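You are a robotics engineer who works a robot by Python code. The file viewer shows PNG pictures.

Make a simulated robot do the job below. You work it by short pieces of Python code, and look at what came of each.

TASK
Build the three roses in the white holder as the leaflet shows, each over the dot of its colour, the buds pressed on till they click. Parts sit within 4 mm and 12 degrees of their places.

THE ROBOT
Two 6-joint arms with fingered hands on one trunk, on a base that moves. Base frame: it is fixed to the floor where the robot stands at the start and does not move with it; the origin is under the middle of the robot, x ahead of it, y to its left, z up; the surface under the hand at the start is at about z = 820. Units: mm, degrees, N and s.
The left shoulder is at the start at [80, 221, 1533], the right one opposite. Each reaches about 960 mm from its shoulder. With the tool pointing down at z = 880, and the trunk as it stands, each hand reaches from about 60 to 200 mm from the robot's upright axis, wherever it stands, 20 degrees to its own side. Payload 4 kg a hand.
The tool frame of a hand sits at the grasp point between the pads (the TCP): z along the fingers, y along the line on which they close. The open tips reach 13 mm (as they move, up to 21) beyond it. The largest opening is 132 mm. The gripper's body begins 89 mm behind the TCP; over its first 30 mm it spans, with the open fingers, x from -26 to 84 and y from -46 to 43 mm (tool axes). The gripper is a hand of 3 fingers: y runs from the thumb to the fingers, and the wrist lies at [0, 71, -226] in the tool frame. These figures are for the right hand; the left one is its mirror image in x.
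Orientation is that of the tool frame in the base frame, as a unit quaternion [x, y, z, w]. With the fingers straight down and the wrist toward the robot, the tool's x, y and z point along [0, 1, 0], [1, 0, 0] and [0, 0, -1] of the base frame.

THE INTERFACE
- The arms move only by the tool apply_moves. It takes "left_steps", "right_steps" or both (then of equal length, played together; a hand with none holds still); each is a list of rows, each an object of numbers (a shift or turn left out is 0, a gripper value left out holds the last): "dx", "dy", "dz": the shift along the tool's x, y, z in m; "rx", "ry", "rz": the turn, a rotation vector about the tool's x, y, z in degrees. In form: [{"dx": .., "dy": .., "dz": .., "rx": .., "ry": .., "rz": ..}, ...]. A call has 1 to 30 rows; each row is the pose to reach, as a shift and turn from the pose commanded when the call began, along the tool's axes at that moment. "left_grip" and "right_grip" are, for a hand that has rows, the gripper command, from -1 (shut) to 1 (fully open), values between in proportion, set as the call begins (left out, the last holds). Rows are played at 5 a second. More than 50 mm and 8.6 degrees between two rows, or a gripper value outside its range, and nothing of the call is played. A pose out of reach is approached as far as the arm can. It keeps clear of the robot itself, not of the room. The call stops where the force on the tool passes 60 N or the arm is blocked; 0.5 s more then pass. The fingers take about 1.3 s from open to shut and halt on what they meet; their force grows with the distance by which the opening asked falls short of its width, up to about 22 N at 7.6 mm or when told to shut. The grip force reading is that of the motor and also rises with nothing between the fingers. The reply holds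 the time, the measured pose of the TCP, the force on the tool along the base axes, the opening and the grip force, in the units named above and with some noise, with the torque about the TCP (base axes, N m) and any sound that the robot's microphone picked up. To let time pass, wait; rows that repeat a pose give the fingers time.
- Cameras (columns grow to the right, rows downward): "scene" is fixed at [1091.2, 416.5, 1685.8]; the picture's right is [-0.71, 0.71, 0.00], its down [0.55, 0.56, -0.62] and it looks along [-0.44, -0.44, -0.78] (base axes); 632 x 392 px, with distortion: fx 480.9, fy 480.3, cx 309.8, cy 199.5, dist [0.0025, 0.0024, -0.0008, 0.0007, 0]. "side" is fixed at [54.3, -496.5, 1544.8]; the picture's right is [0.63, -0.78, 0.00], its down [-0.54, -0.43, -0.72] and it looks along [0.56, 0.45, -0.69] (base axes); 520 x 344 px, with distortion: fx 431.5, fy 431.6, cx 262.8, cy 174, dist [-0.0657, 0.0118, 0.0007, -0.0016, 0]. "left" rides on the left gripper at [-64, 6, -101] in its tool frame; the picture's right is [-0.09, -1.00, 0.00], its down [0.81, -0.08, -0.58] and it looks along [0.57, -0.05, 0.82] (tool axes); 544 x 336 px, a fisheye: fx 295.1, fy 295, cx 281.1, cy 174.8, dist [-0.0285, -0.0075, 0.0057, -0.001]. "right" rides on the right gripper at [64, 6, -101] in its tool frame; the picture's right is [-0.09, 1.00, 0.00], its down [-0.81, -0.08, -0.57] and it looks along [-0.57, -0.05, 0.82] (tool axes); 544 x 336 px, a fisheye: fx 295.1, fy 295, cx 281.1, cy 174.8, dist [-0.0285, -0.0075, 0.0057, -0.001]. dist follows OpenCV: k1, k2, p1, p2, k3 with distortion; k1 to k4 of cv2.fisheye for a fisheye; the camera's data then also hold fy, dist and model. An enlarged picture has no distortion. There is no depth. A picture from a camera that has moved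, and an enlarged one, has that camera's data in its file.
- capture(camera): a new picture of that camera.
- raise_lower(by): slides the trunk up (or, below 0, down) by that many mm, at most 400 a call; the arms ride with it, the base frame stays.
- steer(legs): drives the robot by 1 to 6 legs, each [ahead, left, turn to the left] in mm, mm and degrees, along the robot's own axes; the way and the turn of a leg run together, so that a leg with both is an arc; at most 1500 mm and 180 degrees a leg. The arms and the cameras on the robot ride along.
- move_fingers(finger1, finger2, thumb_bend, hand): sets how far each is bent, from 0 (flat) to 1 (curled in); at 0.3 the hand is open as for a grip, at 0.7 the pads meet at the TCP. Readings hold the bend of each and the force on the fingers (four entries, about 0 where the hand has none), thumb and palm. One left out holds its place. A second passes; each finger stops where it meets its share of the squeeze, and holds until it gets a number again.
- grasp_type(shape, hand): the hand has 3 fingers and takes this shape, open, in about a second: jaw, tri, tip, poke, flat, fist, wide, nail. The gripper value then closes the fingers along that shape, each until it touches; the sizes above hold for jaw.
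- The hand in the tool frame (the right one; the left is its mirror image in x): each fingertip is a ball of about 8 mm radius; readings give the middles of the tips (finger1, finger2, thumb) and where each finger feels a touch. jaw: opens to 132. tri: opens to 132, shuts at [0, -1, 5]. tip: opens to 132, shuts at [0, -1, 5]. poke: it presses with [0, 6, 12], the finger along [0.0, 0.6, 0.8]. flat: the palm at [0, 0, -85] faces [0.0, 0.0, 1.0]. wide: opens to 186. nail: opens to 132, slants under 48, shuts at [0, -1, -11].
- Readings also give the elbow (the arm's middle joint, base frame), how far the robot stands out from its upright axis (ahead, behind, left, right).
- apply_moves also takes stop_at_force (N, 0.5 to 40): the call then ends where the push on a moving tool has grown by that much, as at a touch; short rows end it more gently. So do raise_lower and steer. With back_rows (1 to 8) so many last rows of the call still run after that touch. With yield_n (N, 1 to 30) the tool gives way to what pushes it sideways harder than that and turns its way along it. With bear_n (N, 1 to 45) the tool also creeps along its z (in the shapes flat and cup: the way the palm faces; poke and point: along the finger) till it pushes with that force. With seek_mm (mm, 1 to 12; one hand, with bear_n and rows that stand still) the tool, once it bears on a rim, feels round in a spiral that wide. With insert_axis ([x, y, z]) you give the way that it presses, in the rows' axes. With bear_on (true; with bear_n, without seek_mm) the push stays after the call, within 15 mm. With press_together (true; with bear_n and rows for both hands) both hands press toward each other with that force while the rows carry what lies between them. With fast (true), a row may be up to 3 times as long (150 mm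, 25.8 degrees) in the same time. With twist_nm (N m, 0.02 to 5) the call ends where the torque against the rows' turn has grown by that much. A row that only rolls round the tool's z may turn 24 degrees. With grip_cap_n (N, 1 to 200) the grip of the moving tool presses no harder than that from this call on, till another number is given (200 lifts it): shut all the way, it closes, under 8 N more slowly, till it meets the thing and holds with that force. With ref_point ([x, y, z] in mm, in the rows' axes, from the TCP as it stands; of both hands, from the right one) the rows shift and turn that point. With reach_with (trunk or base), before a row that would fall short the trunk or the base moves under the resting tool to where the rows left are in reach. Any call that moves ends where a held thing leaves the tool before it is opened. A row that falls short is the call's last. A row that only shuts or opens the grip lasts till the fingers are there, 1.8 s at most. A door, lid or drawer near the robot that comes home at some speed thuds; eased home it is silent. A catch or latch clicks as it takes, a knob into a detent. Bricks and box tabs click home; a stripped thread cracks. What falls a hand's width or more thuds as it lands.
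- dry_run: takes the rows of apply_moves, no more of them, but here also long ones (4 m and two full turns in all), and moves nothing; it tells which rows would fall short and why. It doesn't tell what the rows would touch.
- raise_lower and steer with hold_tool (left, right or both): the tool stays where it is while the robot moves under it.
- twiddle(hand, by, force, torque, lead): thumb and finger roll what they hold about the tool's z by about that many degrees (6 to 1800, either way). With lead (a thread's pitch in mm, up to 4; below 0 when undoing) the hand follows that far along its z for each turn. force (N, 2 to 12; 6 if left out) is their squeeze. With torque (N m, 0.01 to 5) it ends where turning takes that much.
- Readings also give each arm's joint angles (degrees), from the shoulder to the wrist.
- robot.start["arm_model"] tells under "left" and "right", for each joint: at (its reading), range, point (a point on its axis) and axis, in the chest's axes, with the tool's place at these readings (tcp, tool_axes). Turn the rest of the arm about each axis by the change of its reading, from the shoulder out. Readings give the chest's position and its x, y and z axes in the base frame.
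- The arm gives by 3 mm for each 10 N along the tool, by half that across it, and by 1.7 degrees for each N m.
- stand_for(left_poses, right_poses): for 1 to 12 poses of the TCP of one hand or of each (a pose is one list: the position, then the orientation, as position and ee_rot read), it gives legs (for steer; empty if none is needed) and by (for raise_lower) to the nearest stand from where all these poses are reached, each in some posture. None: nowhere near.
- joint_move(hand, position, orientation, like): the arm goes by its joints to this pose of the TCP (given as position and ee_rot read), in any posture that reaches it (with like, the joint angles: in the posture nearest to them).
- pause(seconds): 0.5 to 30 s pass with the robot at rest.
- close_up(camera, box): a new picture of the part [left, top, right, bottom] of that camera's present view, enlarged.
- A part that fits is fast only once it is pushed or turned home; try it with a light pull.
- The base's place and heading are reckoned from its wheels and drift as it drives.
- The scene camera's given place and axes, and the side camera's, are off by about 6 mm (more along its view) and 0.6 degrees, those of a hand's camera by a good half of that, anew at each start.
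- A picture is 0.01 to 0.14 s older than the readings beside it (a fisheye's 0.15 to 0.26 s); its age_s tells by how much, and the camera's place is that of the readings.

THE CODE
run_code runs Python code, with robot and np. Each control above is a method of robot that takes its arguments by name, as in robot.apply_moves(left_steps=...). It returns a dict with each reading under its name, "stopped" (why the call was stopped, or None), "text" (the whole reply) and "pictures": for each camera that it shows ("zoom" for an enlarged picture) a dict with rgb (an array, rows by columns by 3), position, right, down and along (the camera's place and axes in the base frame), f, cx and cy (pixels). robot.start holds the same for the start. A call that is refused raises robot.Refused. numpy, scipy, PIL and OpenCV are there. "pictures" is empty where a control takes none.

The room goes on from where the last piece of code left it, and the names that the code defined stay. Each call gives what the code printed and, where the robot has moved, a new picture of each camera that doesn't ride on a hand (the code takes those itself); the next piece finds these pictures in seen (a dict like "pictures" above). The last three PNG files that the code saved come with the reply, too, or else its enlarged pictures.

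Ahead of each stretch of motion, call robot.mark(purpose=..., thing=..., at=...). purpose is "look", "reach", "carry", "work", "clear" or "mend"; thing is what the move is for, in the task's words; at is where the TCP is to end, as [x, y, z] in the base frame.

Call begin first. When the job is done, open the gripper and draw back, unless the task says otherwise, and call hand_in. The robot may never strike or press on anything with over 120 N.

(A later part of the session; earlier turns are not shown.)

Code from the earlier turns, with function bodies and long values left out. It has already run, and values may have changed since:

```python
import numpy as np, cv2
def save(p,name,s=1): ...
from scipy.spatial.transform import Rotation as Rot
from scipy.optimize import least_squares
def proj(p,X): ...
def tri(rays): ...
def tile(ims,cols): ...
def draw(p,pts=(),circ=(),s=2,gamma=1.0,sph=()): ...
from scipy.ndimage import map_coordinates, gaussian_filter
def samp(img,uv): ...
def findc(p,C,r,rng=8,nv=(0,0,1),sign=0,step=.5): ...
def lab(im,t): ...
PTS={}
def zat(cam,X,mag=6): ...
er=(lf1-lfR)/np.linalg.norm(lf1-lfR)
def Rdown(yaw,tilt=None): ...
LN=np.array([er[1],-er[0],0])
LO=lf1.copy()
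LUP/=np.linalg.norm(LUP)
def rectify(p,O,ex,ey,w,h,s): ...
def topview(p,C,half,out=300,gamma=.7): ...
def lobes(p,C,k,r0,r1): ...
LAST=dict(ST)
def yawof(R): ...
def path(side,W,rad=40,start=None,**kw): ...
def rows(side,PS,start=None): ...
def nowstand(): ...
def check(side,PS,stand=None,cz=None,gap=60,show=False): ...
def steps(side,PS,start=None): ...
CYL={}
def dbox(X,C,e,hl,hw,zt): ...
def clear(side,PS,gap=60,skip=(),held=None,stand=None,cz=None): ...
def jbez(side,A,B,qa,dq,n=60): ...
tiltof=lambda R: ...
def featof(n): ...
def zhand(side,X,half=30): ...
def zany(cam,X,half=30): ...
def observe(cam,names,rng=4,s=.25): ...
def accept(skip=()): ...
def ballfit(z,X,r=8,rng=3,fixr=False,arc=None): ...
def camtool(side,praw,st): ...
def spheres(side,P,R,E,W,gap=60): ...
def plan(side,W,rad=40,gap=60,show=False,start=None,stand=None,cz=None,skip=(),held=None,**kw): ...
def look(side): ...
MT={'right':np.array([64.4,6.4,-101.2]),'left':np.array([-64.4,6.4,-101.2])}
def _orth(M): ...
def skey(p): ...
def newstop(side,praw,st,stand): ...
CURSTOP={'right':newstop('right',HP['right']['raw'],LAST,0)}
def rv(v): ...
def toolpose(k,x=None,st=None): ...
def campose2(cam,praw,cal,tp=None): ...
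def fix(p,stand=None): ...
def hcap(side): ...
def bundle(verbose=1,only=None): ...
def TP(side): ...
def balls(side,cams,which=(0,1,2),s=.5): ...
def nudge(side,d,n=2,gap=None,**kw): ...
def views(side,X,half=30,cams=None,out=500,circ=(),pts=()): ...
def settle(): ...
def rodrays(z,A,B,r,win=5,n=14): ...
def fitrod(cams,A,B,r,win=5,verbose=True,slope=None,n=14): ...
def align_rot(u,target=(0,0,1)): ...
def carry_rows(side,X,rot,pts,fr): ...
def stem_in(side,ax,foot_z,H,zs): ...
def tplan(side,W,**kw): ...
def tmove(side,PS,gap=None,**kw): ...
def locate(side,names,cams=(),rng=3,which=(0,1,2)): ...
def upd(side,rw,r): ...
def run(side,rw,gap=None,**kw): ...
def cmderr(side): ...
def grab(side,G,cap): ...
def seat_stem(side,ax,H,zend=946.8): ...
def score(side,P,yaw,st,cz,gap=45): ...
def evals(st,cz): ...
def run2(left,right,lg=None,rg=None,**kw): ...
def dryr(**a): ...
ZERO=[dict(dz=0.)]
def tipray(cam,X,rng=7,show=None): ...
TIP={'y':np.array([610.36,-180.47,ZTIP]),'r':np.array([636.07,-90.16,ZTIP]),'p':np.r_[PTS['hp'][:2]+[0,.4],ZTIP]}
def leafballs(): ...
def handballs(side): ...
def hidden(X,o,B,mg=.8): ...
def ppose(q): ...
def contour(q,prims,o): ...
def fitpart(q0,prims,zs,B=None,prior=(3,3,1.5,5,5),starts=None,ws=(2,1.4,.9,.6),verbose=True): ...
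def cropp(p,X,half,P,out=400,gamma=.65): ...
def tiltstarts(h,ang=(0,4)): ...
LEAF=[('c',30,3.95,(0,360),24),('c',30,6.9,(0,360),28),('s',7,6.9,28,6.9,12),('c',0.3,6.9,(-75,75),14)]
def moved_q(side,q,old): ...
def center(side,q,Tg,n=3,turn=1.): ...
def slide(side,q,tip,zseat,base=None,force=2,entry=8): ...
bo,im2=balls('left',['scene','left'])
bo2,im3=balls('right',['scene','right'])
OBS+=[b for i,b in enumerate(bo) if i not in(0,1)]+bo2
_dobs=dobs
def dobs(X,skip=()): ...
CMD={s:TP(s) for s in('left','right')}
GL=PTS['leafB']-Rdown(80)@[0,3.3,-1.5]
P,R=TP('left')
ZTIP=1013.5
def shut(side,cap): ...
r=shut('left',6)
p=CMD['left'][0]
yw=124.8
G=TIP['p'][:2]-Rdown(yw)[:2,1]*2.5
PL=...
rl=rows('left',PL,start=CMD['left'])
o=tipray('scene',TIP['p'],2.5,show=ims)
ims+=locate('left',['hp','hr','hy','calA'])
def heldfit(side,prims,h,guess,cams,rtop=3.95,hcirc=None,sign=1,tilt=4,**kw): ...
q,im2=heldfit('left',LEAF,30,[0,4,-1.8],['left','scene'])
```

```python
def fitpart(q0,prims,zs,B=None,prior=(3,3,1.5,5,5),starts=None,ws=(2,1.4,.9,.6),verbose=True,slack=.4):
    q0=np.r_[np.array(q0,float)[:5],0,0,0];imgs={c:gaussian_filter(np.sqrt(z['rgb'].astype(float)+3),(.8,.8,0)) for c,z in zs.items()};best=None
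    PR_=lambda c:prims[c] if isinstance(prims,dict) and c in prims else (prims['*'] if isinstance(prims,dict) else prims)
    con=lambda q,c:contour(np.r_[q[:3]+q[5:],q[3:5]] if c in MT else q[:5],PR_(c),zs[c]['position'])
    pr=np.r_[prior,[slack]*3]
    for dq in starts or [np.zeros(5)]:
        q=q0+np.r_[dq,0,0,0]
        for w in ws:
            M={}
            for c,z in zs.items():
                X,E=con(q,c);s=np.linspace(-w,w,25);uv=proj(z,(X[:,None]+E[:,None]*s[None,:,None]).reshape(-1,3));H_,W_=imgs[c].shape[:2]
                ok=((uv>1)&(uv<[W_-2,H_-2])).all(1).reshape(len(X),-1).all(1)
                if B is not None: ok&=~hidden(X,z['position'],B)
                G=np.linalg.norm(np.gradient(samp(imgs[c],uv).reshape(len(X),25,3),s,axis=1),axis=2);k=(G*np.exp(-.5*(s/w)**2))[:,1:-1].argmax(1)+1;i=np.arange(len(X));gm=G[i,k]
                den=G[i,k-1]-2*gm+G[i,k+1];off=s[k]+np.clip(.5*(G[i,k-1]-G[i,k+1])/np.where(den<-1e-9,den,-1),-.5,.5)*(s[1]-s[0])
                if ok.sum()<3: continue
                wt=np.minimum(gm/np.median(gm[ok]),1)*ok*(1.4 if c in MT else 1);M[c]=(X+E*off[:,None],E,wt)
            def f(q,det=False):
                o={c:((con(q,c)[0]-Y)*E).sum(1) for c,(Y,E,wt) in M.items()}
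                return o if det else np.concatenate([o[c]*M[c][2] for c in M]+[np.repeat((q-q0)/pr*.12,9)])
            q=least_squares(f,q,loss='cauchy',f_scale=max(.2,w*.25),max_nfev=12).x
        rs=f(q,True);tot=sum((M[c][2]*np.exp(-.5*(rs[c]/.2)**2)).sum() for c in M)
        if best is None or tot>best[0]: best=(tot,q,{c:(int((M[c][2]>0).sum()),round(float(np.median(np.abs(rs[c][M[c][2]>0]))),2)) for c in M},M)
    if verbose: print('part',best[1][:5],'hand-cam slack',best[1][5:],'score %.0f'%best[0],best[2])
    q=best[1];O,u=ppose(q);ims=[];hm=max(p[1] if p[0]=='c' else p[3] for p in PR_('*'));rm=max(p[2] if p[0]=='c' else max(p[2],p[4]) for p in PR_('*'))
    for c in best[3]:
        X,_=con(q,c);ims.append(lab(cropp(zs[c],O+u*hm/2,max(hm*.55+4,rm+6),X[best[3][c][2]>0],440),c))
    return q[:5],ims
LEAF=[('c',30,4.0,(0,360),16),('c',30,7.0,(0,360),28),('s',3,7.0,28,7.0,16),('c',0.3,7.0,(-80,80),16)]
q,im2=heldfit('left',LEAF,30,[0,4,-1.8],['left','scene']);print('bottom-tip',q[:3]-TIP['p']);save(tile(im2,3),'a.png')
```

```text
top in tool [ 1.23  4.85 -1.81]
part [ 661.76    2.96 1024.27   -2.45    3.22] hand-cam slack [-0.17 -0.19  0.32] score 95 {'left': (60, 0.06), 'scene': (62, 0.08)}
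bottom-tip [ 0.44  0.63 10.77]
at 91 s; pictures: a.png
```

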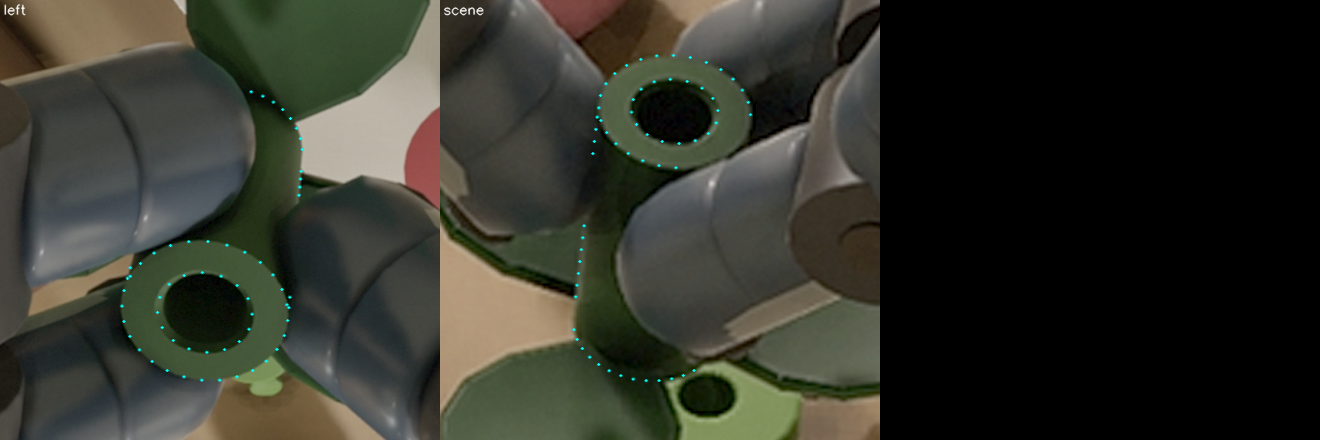

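```python
old=TP('left');center('left',q,TIP['p']+[0,0,5.5]);settle()
locate('left',['hp','hr']);cmderr('left');q1=moved_q('left',q,old);print('predicted',q1)
zs={c:zany(c,q1[:3]+[0,0,15],30) for c in('left','scene')}
q,ims=fitpart(q1,LEAF,zs,handballs('left')*[1,1,1,.93],ws=(1.2,.8,.6),prior=(1,1,.5,2,2));save(tile(ims,3),'a.png');print('bottom-tip',q[:3]-TIP['p'])
```

```text
left t 91.7 stop: None | p [ 663.9   -0.9 1045.6] yaw 124.7 tilt 3.92 F [1.4, 0.4, -0.9] gap 2.5 grip 6.6 ff [2.9, 4.8, 0.0, 0.0, 5.9, 0.0] q [-17.3, -26.8, 0.0, 130.5, 27.2, -79.5, 131.7] cz 1584.4
   > left_touch: [[-6.3, 8.8, 4.7], [8.1, 6.6, 5.1], [1.2, -0.3, 4.0]]
   > left joints allow a turn about the tool's z of: [50.0, -30.0]
   hp [-1.48  0.23] r 18.99 e 0.02 
   hr [-1.59  0.05] r 18.90 e 0.03 
true [ 664.43   -2.05 1045.46] yaw 124.64 tilt 3.80 x [-0.01 -0.09  0.02  1.1  -0.19 -0.27]
true-cmd [ 0.96 -0.15  0.04] [-0.19 -0.15 -0.14]
predicted [ 661.22    2.01 1017.88    0.24    0.04]
part [ 661.23    2.07 1018.      0.18   -0.12] hand-cam slack [-0.09 -0.16  0.28] score 96 {'left': (60, 0.07), 'scene': (63, 0.06)}
bottom-tip [-0.1  -0.26  4.5 ]
at 92 s; pictures: scene, side, a.png
```

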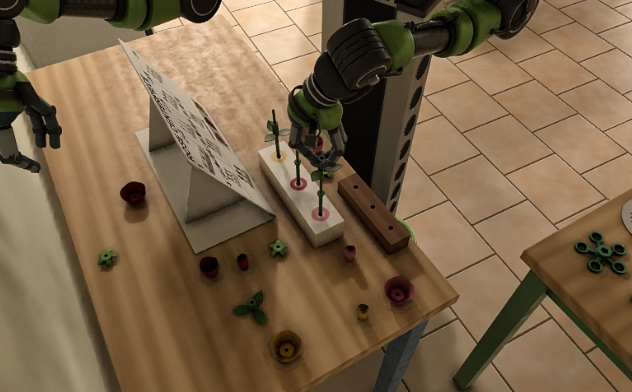

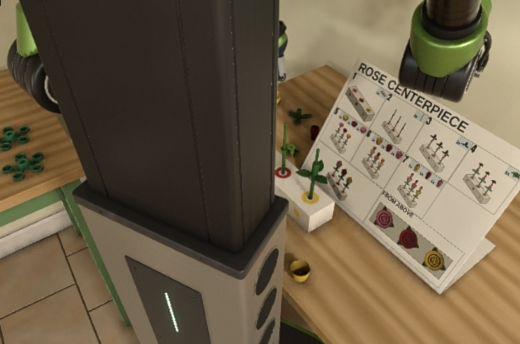

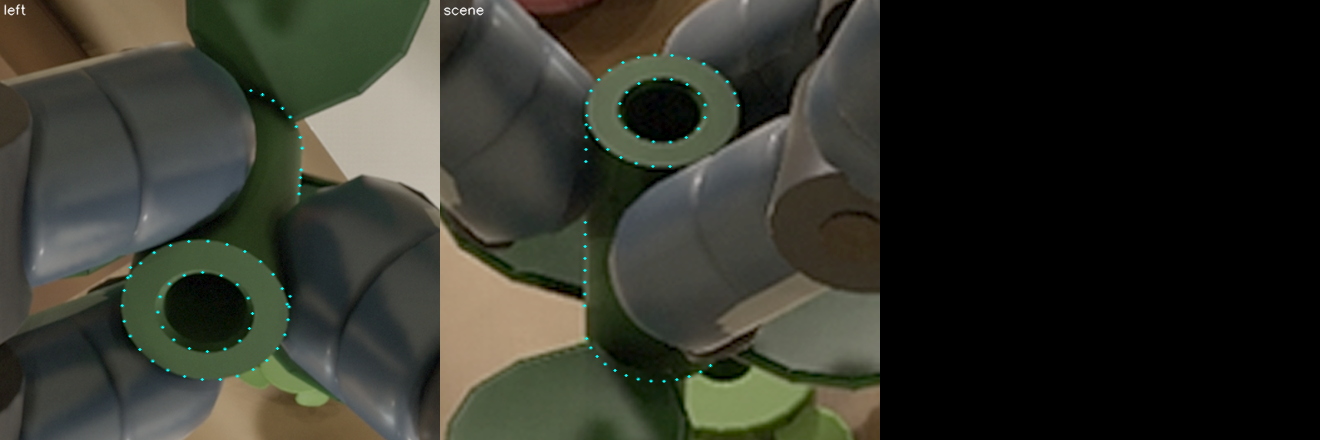

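```python
r=slide('left',q,TIP['p'],948.0,base=PTS['hp']);hcap('left')
save(tile(views('left',np.r_[PTS['hp'][:2],975],50,cams=['scene'],out=500),2),'a.png')
st,cz=nowstand()
print([(y,round(score('left',(889,42,850),y,st,cz))) for y in range(60,111,10)],[(y,round(score('left',(636,-89,1055),y,st,cz))) for y in range(110,161,10)])
print('leafC dir',lobes(zat('scene',PTS['leafC']-[0,0,23]),PTS['leafC']-[0,0,23],3,26,38))
```

```text
left t 96.6 stop: None | p [661.8  -2.  975.5] yaw 124.7 tilt 3.92 F [0.2, -0.7, -0.6] gap 2.4 grip 6.5 ff [3.4, 5.1, 0.0, 0.0, 6.3, 0.1] q [-17.2, -27.2, 0.0, 119.1, 28.8, -69.1, 125.9] cz 1584.4
   > left_touch: [[-6.0, 7.9, 4.7], [6.4, 8.1, 4.5], [1.1, -1.6, 4.0]]
   > left joints allow a turn about the tool's z of: [70.0, -30.0]
[(60, 8), (70, 22), (80, 33), (90, 43), (100, 52), (110, 60)] [(110, 48), (120, 45), (130, 35), (140, -8), (150, 4), (160, 44)]
leafC dir (np.float64(83.39534890525547), np.float64(0.8634583463027712))
at 97 s; pictures: scene, side, a.png
```

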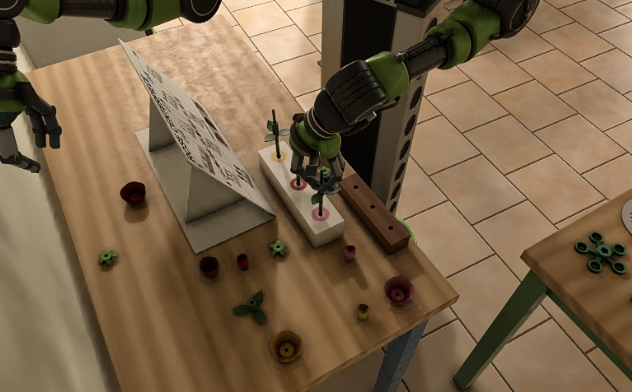

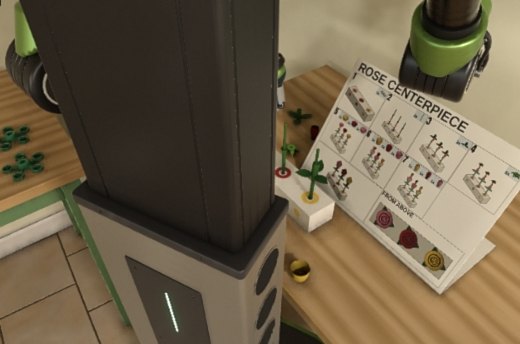

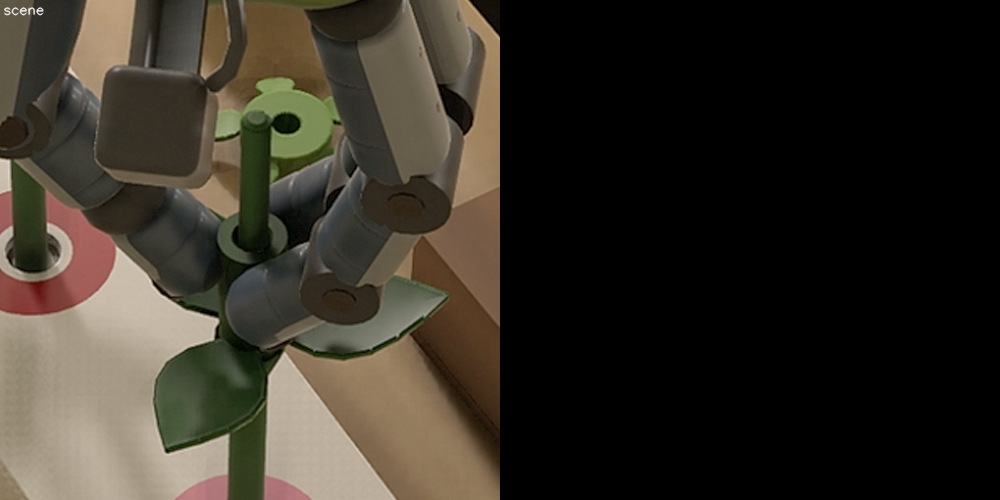

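```python
CYL['rp_']=(*PTS['hp'][:2],42,962)
p=CMD['left'][0];GL=PTS['leafC']-Rdown(75)@[0,3.6,-1.5]
PL=plan('left',[(p[0],p[1],1062,124),(800,40,1010,100),(*GL[:2],920,78),(*GL,75)],start=CMD['left'],rad=[22,70,45,0],gap=29,skip=('rp','leafC'),vmax=38,v1=4,show=True)
rl=ZERO+rows('left',PL,start=CMD['left']);dryr(left_steps=rl)
```

```text
[663.  -2. 984.] 125 [-18. -26.   0. 120.  28. -71. 127.] 27 112
[ 663.   -2. 1003.] 125 [-17. -26.   0. 123.  28. -74. 129.] 24 121
[ 663.   -2. 1035.] 124 [-17. -26.   0. 128.  28. -78. 131.] 19 137
[ 682.    4. 1055.] 121 [-14. -22.   0. 129.  30. -85. 127.] 18 137
[ 716.   14. 1042.] 115 [-11. -17.   0. 123.  33. -89. 119.] 24 116
[ 749.   25. 1029.] 109 [ -8. -11.   0. 115.  36. -92. 112.] 23 101
[ 783.   33. 1014.] 103 [ -7.  -5.   0. 107.  38. -95. 104.] 20 92
[813.  39. 994.] 96 [ -6.   1.   0.  98.  39. -96.  96.] 19 89
[839.  39. 970.] 90 [ -6.   6.   0.  88.  39. -96.  89.] 19 90
[861.  39. 948.] 85 [ -6.  10.   0.  78.  38. -95.  81.] 20 92
[877.  39. 927.] 81 [ -6.  15.   0.  69.  38. -94.  75.] 21 94
[885.  39. 905.] 78 [ -7.  18.   0.  61.  38. -91.  70.] 24 97
[887.  39. 886.] 77 [ -7.  20.   0.  54.  37. -89.  66.] 26 99
[888.  39. 871.] 76 [ -6.  22.   0.  48.  37. -86.  63.] 29 102
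[888.  39. 860.] 75 [ -6.  23.   0.  44.  38. -84.  61.] 31 103
[888.  39. 853.] 75 [ -6.  25.   0.  40.  38. -83.  59.] 32 104
[888.  39. 849.] 75 [ -6.  25.   0.  38.  38. -82.  59.] 33 105
left rows 17 joint margin 18@3 leaflet 89@7 max dq 10 end q [ -6.  25.   0.  38.  38. -82.  59.]
   clear [('budR', (33, 16)), ('outY', (35, 16)), ('inR', (51, 16)), ('rr', (52, 0))] steps 38 6.5
dry: every row is in reach
at 97 s; pictures: scene, side
```

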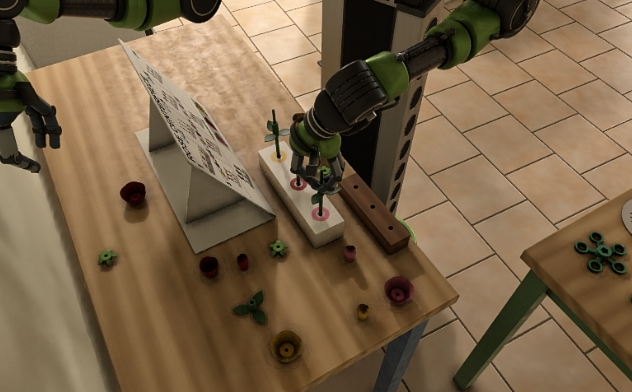

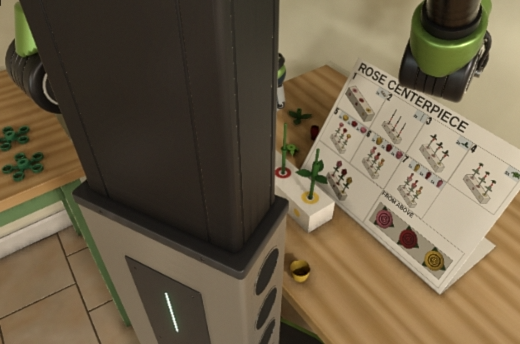

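```python
robot.mark(purpose='reach',thing='third leaves',at=list(GL))
run('left',rl,gap=29);settle()
ims=locate('left',['leafC','calB','leafB'][:2],['scene'],which=(2,));cmderr('left')
P,R=TP('left');print('err',P-GL,'top in tool',R.T@(PTS['leafC']-P))
def tips_now(keys='yrp',cams=('scene','side'),rng=7):
    ims=[]
    for k in keys:
        X=np.r_[PTS['h'+k][:2],ZTIP];o=[(c,tipray(c,X,rng,show=ims)) for c in cams if not(c=='side' and k=='p')];print(k,[(c,(x[1]-X)[:2],round(x[2],2),round(x[3],2)) for c,x in o if x])
        o=[x[1] for c,x in o if x and x[2]>.7]
        if o: TIP[k]=np.mean(o,0)
    return ims
ims+=tips_now();save(tile(ims,8),'a.png')
```

```text
left t 101.4 stop: None | p [886.9  40.1 848.6] yaw 75.1 tilt 0.36 F [0.4, 0.2, -0.5] gap 28.3 grip 0.0 ff [0.0, 0.0, 0.0, 0.1, 0.0, 0.0] q [-6.3, 23.8, 0.0, 41.2, 37.3, -82.5, 59.3] cz 1583.3
   > left joints allow a turn about the tool's z of: [30.0, -90.0]
   leafC [-2.5  -0.51] r 3.57 e 0.01 
   calB [-3.08 -0.59] r 3.55 e 0.03 
scene 2 off [-1.98  1.3   0.93] e 0.10
true [888.83  39.65 848.41] yaw 75.06 tilt 0.34 x [-0.   -0.    0.05  1.98  0.51 -0.61]
true-cmd [ 1.07  0.89 -0.7 ] [0.33 0.07 0.06]
err [ 1.07  0.89 -0.7 ] top in tool [ 0.81  2.48 -2.19]
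y [('scene', array([ 0.48, -5.56]), np.float64(0.78), 0.06), ('side', array([ 0.23, -5.71]), np.float64(1.0), 0.1)]
r [('scene', array([ 0.04, -0.81]), np.float64(0.89), 0.08), ('side', array([ 0.06, -0.64]), np.float64(1.0), 0.18)]
p [('scene', array([-6.2 , -6.46]), np.float64(0.0), 0.14)]
at 102 s; pictures: scene, side, a.png
```

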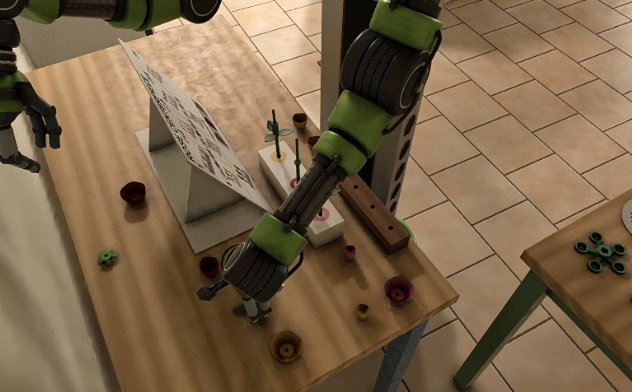

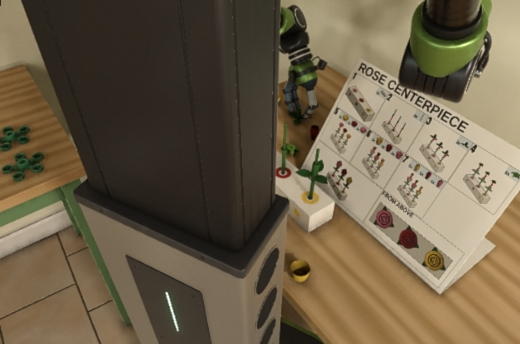

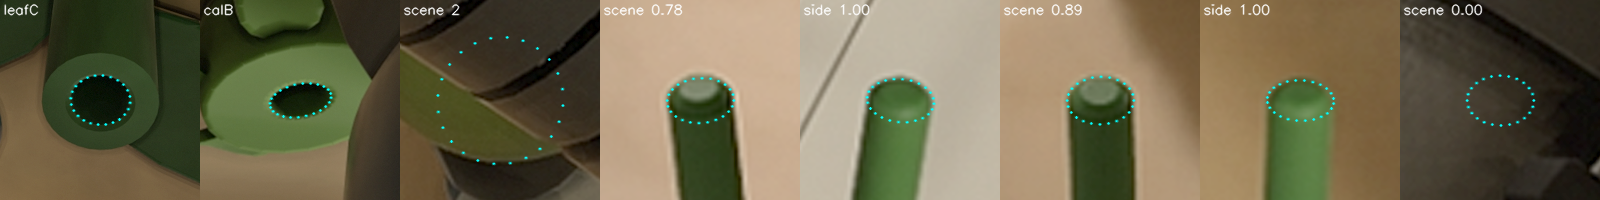

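```python
OBS[:]=[o for o in OBS if not(o.get('on')==CURSTOP['left'])];bundle(1)
r=shut('left',6);assert 1<r['left_finger_gap']<9 and r['left_gripper_force']>2.5
for n in('leafC','leafC_'): CYL.pop(n)
def endpose(yaw,bot_tool,u_tool,target):
    R=Rdown(yaw);R=Rot.from_rotvec(align_rot(R@np.array(u_tool,float))).as_matrix()@R;return np.array(target)-R@np.array(bot_tool,float),R
def plan_to(side,W,end,yaw,**kw):
    PS=path(side,list(W)+[(*end[0],yaw)],kw.pop('rad',40),start=CMD[side],**{k:kw.pop(k) for k in('vmax','acc','v1') if k in kw})
    v=Rot.from_matrix(Rdown(yaw).T@end[1]).as_rotvec();n=len(PS);PS=[(P,R@Rot.from_rotvec(v*np.clip((i+1-n*.3)/(n*.6),0,1)).as_matrix()) for i,(P,R) in enumerate(PS)]
    check(side,PS,gap=kw.get('gap',30),show=kw.get('show',False));print('   clear',clear(side,PS,kw.get('gap',30),kw.get('skip',()),kw.get('held')),'steps %.0f %.1f'%steps(side,PS,CMD[side]));return PS
p=CMD['left'][0];yw=75+51.3;E=endpose(yw,[.6,2.2,27.8],[0,.068,-1],TIP['r']+[0,0,9])
PL=plan_to('left',[(p[0],p[1],895,77),(815,30,1010,100),(720,-30,1066,120)],E,yw,rad=[25,70,70,0],gap=6,held=leafballs(),acc=8,v1=4,vmax=40,show=True)
rl=rows('left',PL,start=CMD['left']);dryr(left_steps=rl)
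```

```text
scene [-0.27 -0.11  0.14 -8.18 -1.81 -3.17] +- [0.06 0.07 0.05 1.21 1.07 0.88]
side [-0.12 -0.03 -0.03  2.88 -3.65 -0.44] +- [0.07 0.07 0.06 1.26 1.21 0.97]
left [-0.09 -0.02 -0.04  0.05 -1.49  4.23] +- [0.09 0.09 0.07 0.29 0.26 0.42]
right [-0.3  -0.43  0.12  0.61  1.56  0.77] +- [0.07 0.07 0.06 0.22 0.24 0.33]
1 [ 0.82  1.29 -0.1 ] +- [0.39 0.99 0.08]
  resid ball1 right [ 1.27 -0.07]
  resid ball2 left [1.23 0.82]
chi2 161.5 dof 294
left t 103.5 stop: None | p [886.6  40.1 848.5] yaw 75.1 tilt 0.41 F [0.0, 0.4, 0.2] gap 2.3 grip 4.0 ff [1.1, 3.5, 0.1, 0.0, 4.2, 0.0] q [-6.3, 23.7, 0.0, 41.2, 37.3, -82.5, 59.3] cz 1583.3
   > left_mean force: [0.12, -0.05, 0.27]
   > left_touch: [[-5.6, 8.4, 5.5], [7.4, 9.8, 4.7], [1.0, -1.1, 4.2]]
   > right_mean force: [0.01, -0.09, 0.14]
   > left joints allow a turn about the tool's z of: [30.0, -90.0]
[[-12.0, 7.5, 4.8], [12.3, 14.6, 4.9], [0.0, -8.0, 3.6]]
[888.  39. 855.] 75 [ -6.  24.   0.  42.  38. -83.  60.] 32 104
[888.  39. 869.] 76 [ -6.  22.   0.  48.  38. -86.  63.] 29 102
[886.  39. 891.] 77 [ -6.  19.   0.  56.  38. -90.  67.] 25 99
[873.  37. 918.] 82 [ -6.  14.   0.  68.  39. -93.  75.] 22 93
[853.  35. 950.] 88 [ -6.   8.   0.  81.  40. -94.  84.] 21 90
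[831.  31. 983.] 95 [ -6.   3.   0.  93.  40. -95.  94.] 20 87
[ 805.   21. 1012.] 102 [ -8.  -2.   0. 103.  39. -94. 104.] 21 81
[ 776.    6. 1033.] 108 [-11.  -7.   0. 112.  37. -91. 114.] 24 79
[ 750.  -11. 1048.] 114 [-15. -11.   0. 119.  34. -88. 122.] 27 86
[ 725.  -28. 1056.] 118 [-19. -15.   0. 124.  30. -85. 130.] 23 96
[ 702.  -44. 1059.] 121 [-24. -18.   0. 127.  26. -82. 137.] 20 108
[ 684.  -58. 1058.] 123 [-29. -21.   0. 129.  23. -79. 142.] 18 119
[ 669.  -70. 1056.] 124 [-34. -22.   0. 130.  20. -76. 147.] 17 127
[ 657.  -80. 1054.] 125 [-38. -23.   0. 130.  17. -74. 152.] 17 133
[ 648.  -87. 1052.] 126 [-41. -24.   0. 130.  15. -73. 155.] 17 138
[ 642.  -91. 1051.] 126 [-42. -24.   0. 130.  14. -72. 157.] 15 141
[ 639.  -93. 1050.] 126 [-43. -25.   0. 130.  13. -72. 158.] 14 142
left rows 17 joint margin 14@16 leaflet 79@7 max dq 13 end q [-43. -25.   0. 130.  13. -72. 158.]
   clear [('rr', (1, 16)), ('rp', (22, 10)), ('outY', (38, 1)), ('budR', (40, 2))] steps 40 6.9
dry: every row is in reach
at 103 s; pictures: scene, side
```

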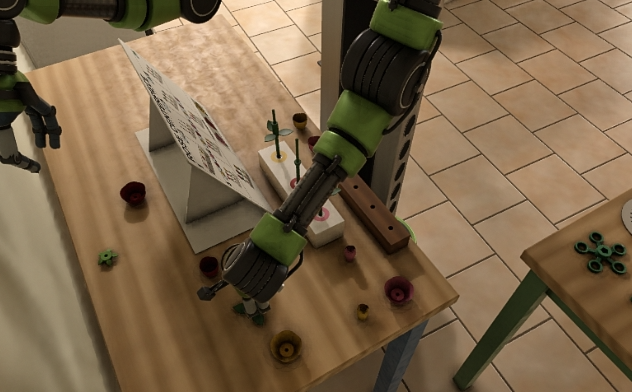

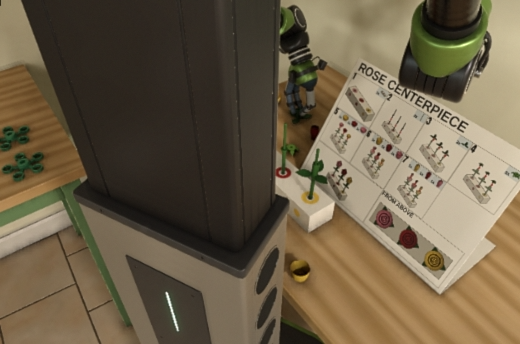

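```python
robot.mark(purpose='carry',thing='third leaves',at=[*E[0][:2],977])
run('left',rl);settle();print(LAST['left_fingertips'])
ims=locate('left',['hp','hr','hy','calA']);cmderr('left')
q,im2=heldfit('left',LEAF,30,[1,4.5,-2.2],['left','scene','side'],prior=(3,3,.6,5,5));print('bottom-tip',q[:3]-TIP['r'])
for c in('scene','side'): print(c,lobes(zany(c,q[:3],45),q[:3]+[0,0,7],3,26,38))
save(tile(im2+[topview(zat('scene',q[:3]),q[:3]+[0,0,8],50,440)],2),'a.png')
```

```text
left t 107.3 stop: None | p [ 637.4  -93.4 1050.5] yaw 126.5 tilt 3.70 F [0.4, 0.2, -0.4] gap 0.1 grip 4.8 ff [1.8, 4.6, 0.0, 0.0, 4.1, 0.0] q [-44.1, -25.8, 0.0, 130.7, 12.6, -70.8, 158.8] cz 1584.5
   > left_touch: [[-5.1, 5.6, 5.4], [7.3, 10.3, 5.6], [0.3, -0.1, 5.6]]
   > left joints allow a turn about the tool's z of: [70.0, -10.0]
[[-12.5, 7.2, 5.1], [12.5, 13.1, 5.9], [0.1, -7.2, 3.5]]
   hr [-1.25 -0.28] r 18.85 e 0.03 
   hy [-1.32 -0.22] r 18.88 e 0.03 
   calA [-1.82 -1.64] r 3.81 e 0.10 
  resid calA left [-0.42 -0.7 ]
true [ 639.29  -93.21 1050.76] yaw 126.26 tilt 3.77 x [ 0.09 -0.14 -0.15  0.95  0.23  0.19]
true-cmd [0.21 0.01 0.68] [ 0.08 -0.33 -0.06]
  top in tool [ 1.62  6.19 -2.09]
part [ 634.95  -88.56 1022.63   -0.51   -0.58] hand-cam slack [-0.28 -0.32  0.28] score 106 {'left': (44, 0.06), 'scene': (45, 0.1), 'side': (67, 0.11)}
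bottom-tip [-1.24  1.72  9.13]
scene (np.float64(7.741551101050068), np.float64(0.24662842135568552))
side (np.float64(15.342220011368354), np.float64(0.43086084398370394))
at 108 s; pictures: scene, side, a.png
```

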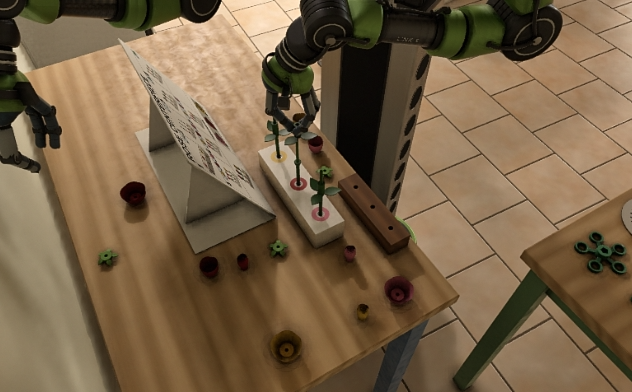

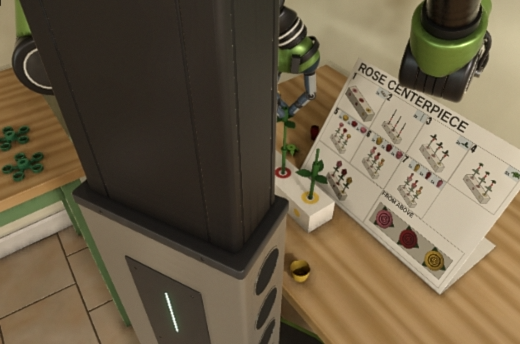

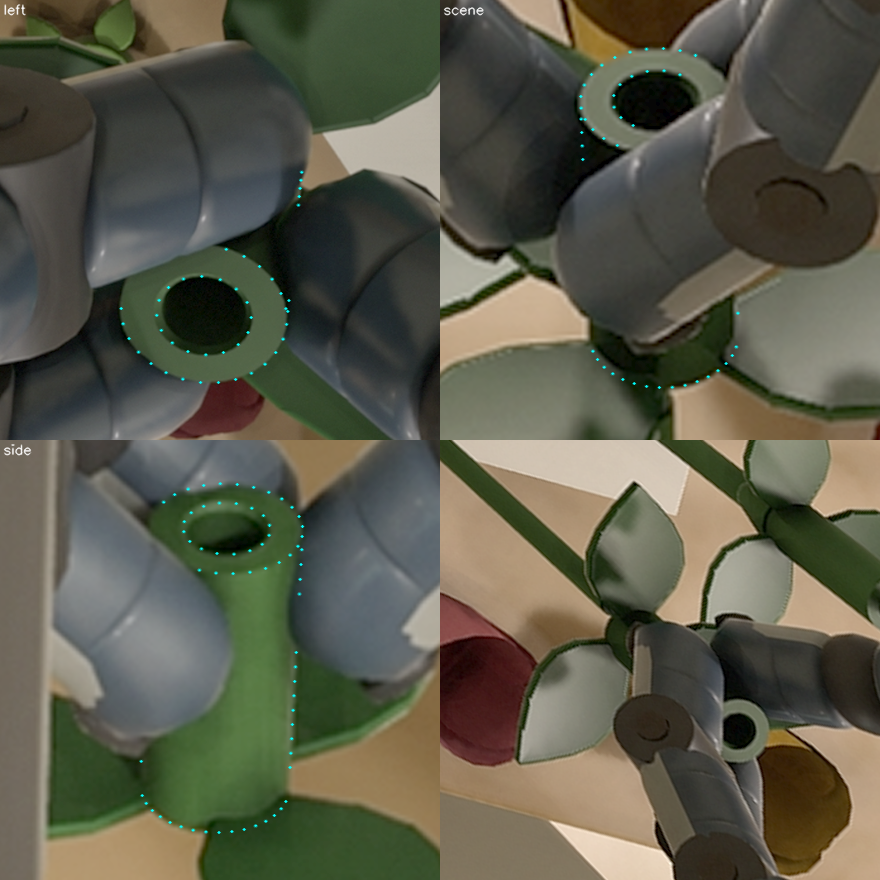

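```python
def slide(side,q,tip,zseat,base=None,force=2,entry=8,dyaw=0):
    O,u=ppose(q);e=tip-O;h=O[2]-(tip[2]+1);drop=O[2]-zseat
    pts=[O+[e[0]*a,e[1]*a,-max(h-2,0)*b] for a,b in((.7,.5),(1,1))];fr=[0,0]
    ds=list(np.arange(h,h+entry+.1,2));
    if ds[-1]>drop-1: ds=[d for d in ds if d<drop-1]
    ds+=list(np.arange(ds[-1]+3.5,drop-4,4.8));ds+=[d for d in(drop-2.5,) if d>ds[-1]+.5]+[drop]
    e1=e if base is None else base-O
    for d in ds:
        f=np.clip((d-h-4)/max(drop-h-4,1),0,1);ee=e*(1-f)+e1*f;pts.append(O+[ee[0],ee[1],-d]);fr.append(f)
    return run(side,carry_rows(side,O,np.array([0,0,np.radians(dyaw)]),pts,fr),stop_at_force=force)
old=TP('left');center('left',q,TIP['r']+[0,0,5],n=2);settle()
locate('left',['hy','hr']);cmderr('left');q1=moved_q('left',q,old);print('predicted',q1)
zs={c:zany(c,q1[:3]+[0,0,15],30) for c in('left','scene','side')}
q,ims=fitpart(q1,LEAF,zs,handballs('left')*[1,1,1,.93],ws=(1.2,.8,.6),prior=(1,1,.5,2,2));print('bottom-tip',q[:3]-TIP['r'])
assert np.linalg.norm((q[:3]-TIP['r'])[:2])<1.6
r=slide('left',q,TIP['r'],948.0,base=PTS['hr'],dyaw=7.3);hcap('left')
save(tile(views('left',np.r_[PTS['hr'][:2],975],50,cams=['scene','side'],out=500),2),'a.png')
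```

```text
left t 108.5 stop: None | p [ 640.   -94.8 1046.1] yaw 126.4 tilt 3.74 F [-0.8, -0.4, 0.1] gap 0.1 grip 4.3 ff [1.8, 4.5, 0.0, 0.0, 4.1, 0.1] q [-43.6, -25.4, 0.0, 129.7, 13.5, -70.5, 158.4] cz 1584.5
   > left_touch: [[-5.4, 5.6, 5.5], [7.4, 10.3, 5.1], [0.9, 0.1, 4.7]]
   > left joints allow a turn about the tool's z of: [70.0, -10.0]
   hy [-0.51  0.66] r 18.87 e 0.03 
   hr [-0.41  0.53] r 18.83 e 0.03 
true [ 641.03  -95.13 1046.13] yaw 126.31 tilt 3.74 x [-0.04 -0.03  0.03  0.35 -0.4   0.07]
true-cmd [ 0.48 -0.47  0.17] [ 0.05 -0.13  0.05]
predicted [ 636.33  -90.79 1018.      0.2     0.03]
part [ 636.07  -90.84 1018.36    0.15    0.01] hand-cam slack [ 0.06 -0.22  0.03] score 112 {'left': (45, 0.08), 'scene': (46, 0.07), 'side': (67, 0.09)}
bottom-tip [-0.12 -0.55  4.86]
left t 113.5 stop: None | p [639.9 -94.  976.1] yaw 133.6 tilt 3.51 F [0.3, -0.4, -1.0] gap 0.1 grip 4.3 ff [1.9, 4.6, 0.0, 0.0, 4.0, 0.0] q [-44.6, -26.3, 0.0, 118.5, 10.1, -56.9, 164.4] cz 1584.5
   > left_touch: [[-4.8, 6.3, 5.2], [7.1, 10.1, 4.8], [1.3, -0.1, 5.6]]
   > left joints allow a turn about the tool's z of: [90.0, 0.0]
at 113 s; pictures: scene, side, a.png
```

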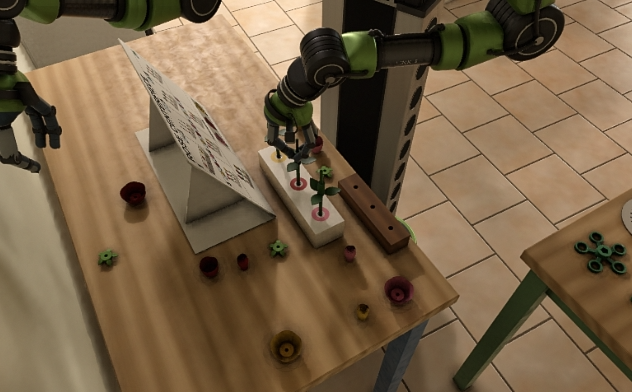

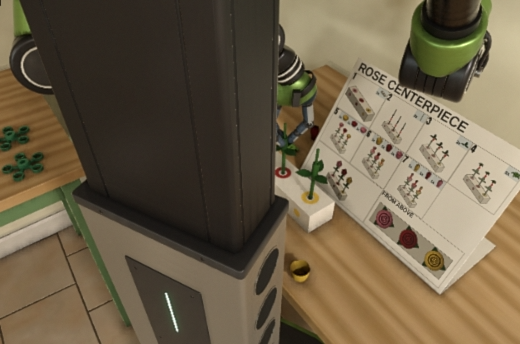

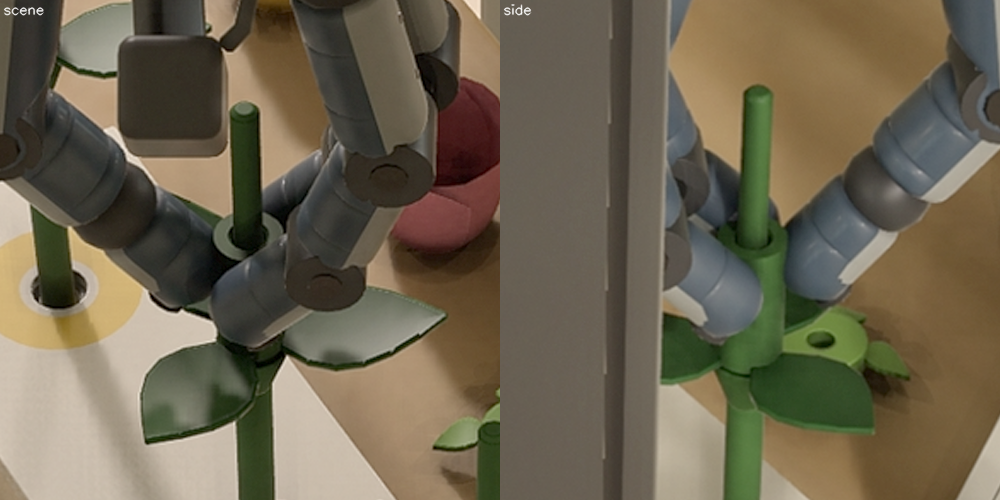

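```python
def leafview(r0,u0,w,h,s=12):
    X=LO-er*(r0+w/2)+LUP*(u0-h/2);z=zat('side',X);return rectify(z,LO-er*r0+LUP*u0,-er,-LUP,w,h,s)
save(leafview(312,272,100,90,11),'a.png')
save(tile([leafview(212,72,70,54,11),leafview(330,72,70,54,11)],2),'b.png')
save(tile([leafview(5,182,100,90,7),leafview(108,182,100,90,7)],2),'c.png')
```

```text
at 113 s; pictures: a.png, b.png, c.png
```

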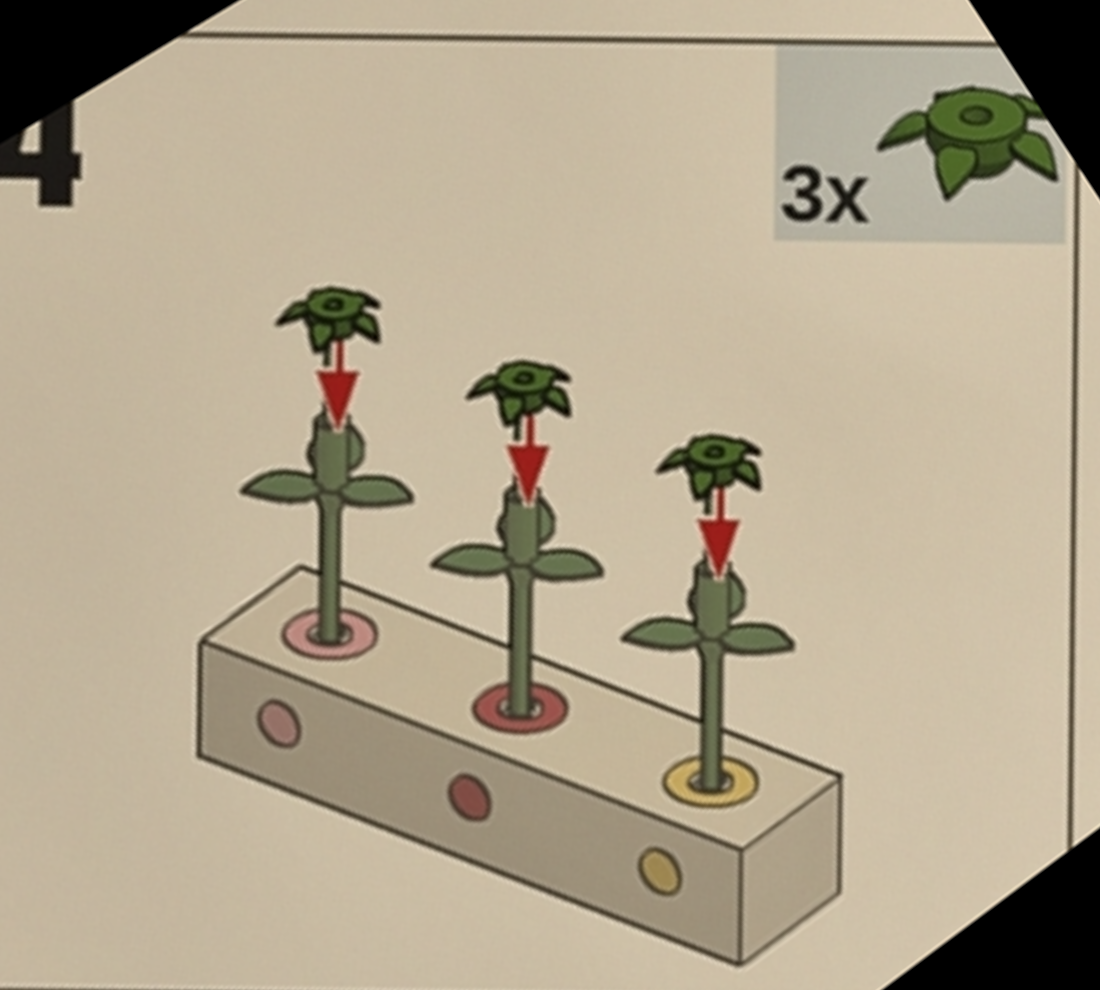

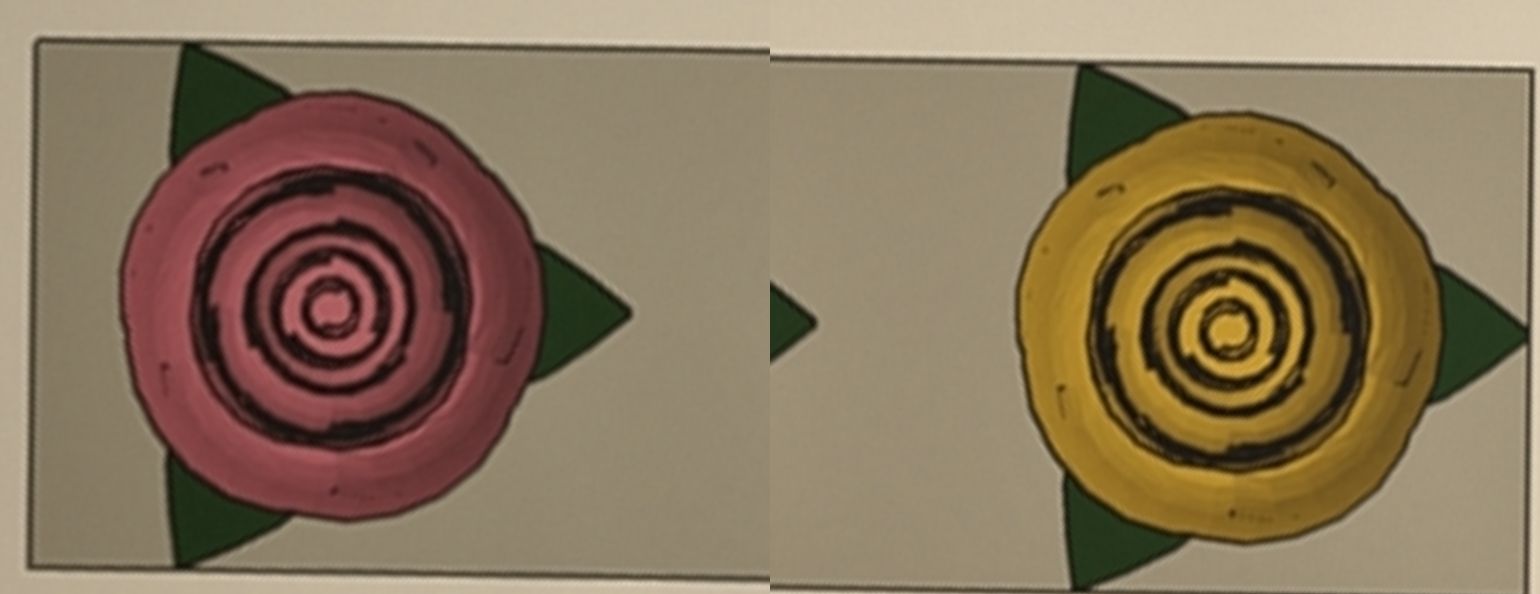

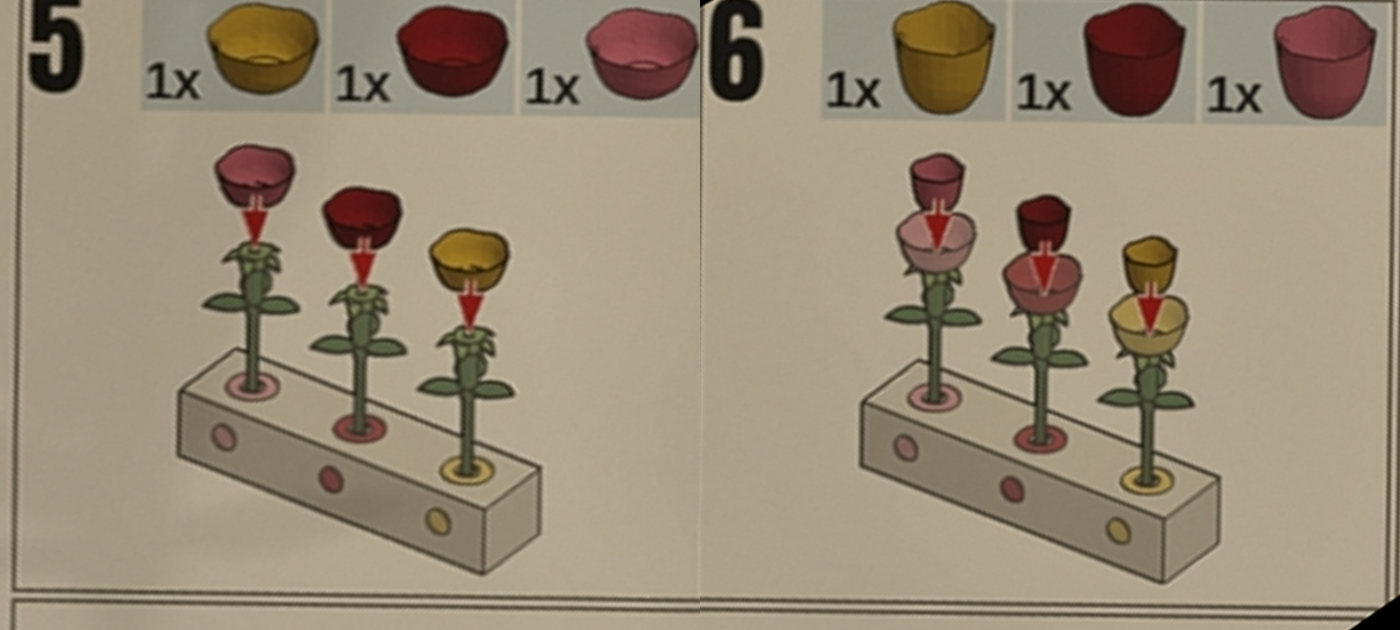

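```python
CYL['rr_']=(*PTS['hr'][:2],42,962)
print('calB dir',lobes(zat('scene',PTS['calB']-[0,0,6]),PTS['calB']-[0,0,6],5,18,23),PTS['calB'])
st,cz=nowstand();print([(y,round(score('left',(762,-23,835),y,st,cz,34))) for y in(75,82,86,90,95)])
p=CMD['left'][0];GL=np.r_[PTS['calB'][:2],837.5]-Rdown(85)[:,1]*2.2
PL=plan('left',[(p[0],p[1],1062,130),(745,-30,1045,100),(*GL[:2],930,86),(*GL,85)],start=CMD['left'],rad=[22,50,45,0],gap=34,skip=('rr','calB'),vmax=36,v1=3.5,show=True)
rl=ZERO+rows('left',PL,start=CMD['left']);dryr(left_steps=rl)
```

```text
calB dir (np.float64(9.520227659902044), np.float64(0.8224861465564053)) [762.26 -22.66 833.27]
[(75, 10), (82, 11), (86, 13), (90, 15), (95, 18)]
[641. -93. 983.] 133 [-44. -25.   0. 119.  10. -59. 164.] 8 101
[ 641.  -93. 1002.] 132 [-44. -26.   0. 123.  11. -62. 163.] 9 111
[ 641.  -93. 1032.] 131 [-43. -25.   0. 127.  11. -67. 163.] 9 126
[ 649.  -88. 1060.] 128 [-40. -24.   0. 131.  15. -73. 157.] 15 136
[ 671.  -74. 1057.] 121 [-33. -21.   0. 129.  22. -77. 145.] 18 122
[ 693.  -61. 1053.] 115 [-27. -18.   0. 126.  28. -82. 134.] 21 107
[ 715.  -48. 1050.] 109 [-23. -15.   0. 122.  32. -87. 125.] 25 93
[ 736.  -36. 1041.] 102 [-19. -11.   0. 118.  36. -92. 116.] 23 81
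[ 749.  -29. 1014.] 96 [-17.  -9.   0. 111.  38. -93. 107.] 22 65
[754. -27. 982.] 92 [-16.  -8.   0. 105.  38. -91. 100.] 24 50
[758. -26. 953.] 89 [-16.  -6.   0.  98.  39. -90.  94.] 25 37
[761. -25. 927.] 87 [-15.  -5.   0.  93.  39. -88.  90.] 27 27
[762. -25. 905.] 86 [-15.  -4.   0.  88.  40. -85.  86.] 30 18
[762. -25. 885.] 86 [-15.  -4.   0.  84.  40. -83.  84.] 32 12
[762. -25. 869.] 85 [-15.  -3.   0.  80.  40. -81.  81.] 34 9
[762. -25. 856.] 85 [-15.  -2.   0.  77.  41. -79.  80.] 36 8
[762. -25. 847.] 85 [-15.  -1.   0.  75.  41. -78.  78.] 37 9
[762. -25. 841.] 85 [-15.  -1.   0.  73.  41. -77.  78.] 38 10
[762. -25. 838.] 85 [-15.  -1.   0.  72.  41. -77.  77.] 38 10
left rows 19 joint margin 8@0 leaflet 8@15 max dq 12 end q [-15.  -1.   0.  72.  41. -77.  77.]
   clear [('leaflet', (8, 15)), ('rp_', (20, 16)), ('holder', (36, 18)), ('ry_', (37, 0))] steps 32 6.3
dry: every row is in reach
at 113 s; pictures: scene, side, 559_zoom.png
```

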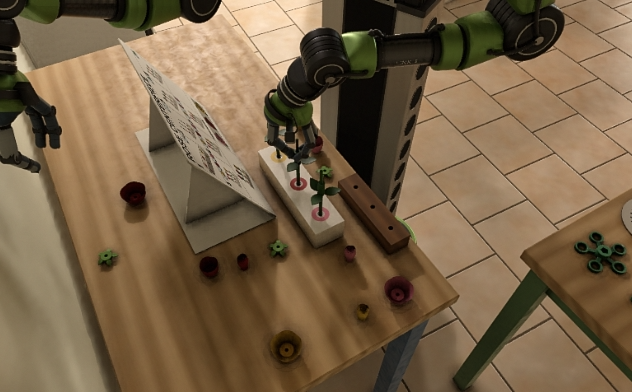

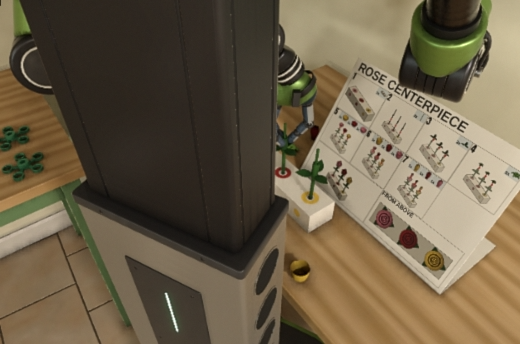

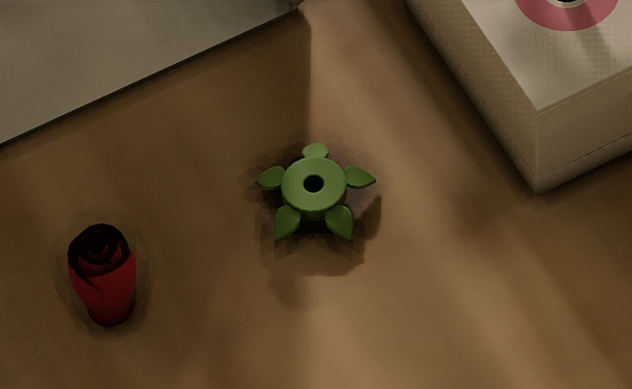

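```python
Ed=[LO+LUP*s for s in(0,20,40,60,80,100,140,200)]
ims=[draw(zat(c,LO+LUP*55,5),pts=Ed,s=1.5,gamma=.7) for c in('scene','side')];save(tile(ims,1),'a.png')
```

```text
at 113 s; pictures: a.png
```

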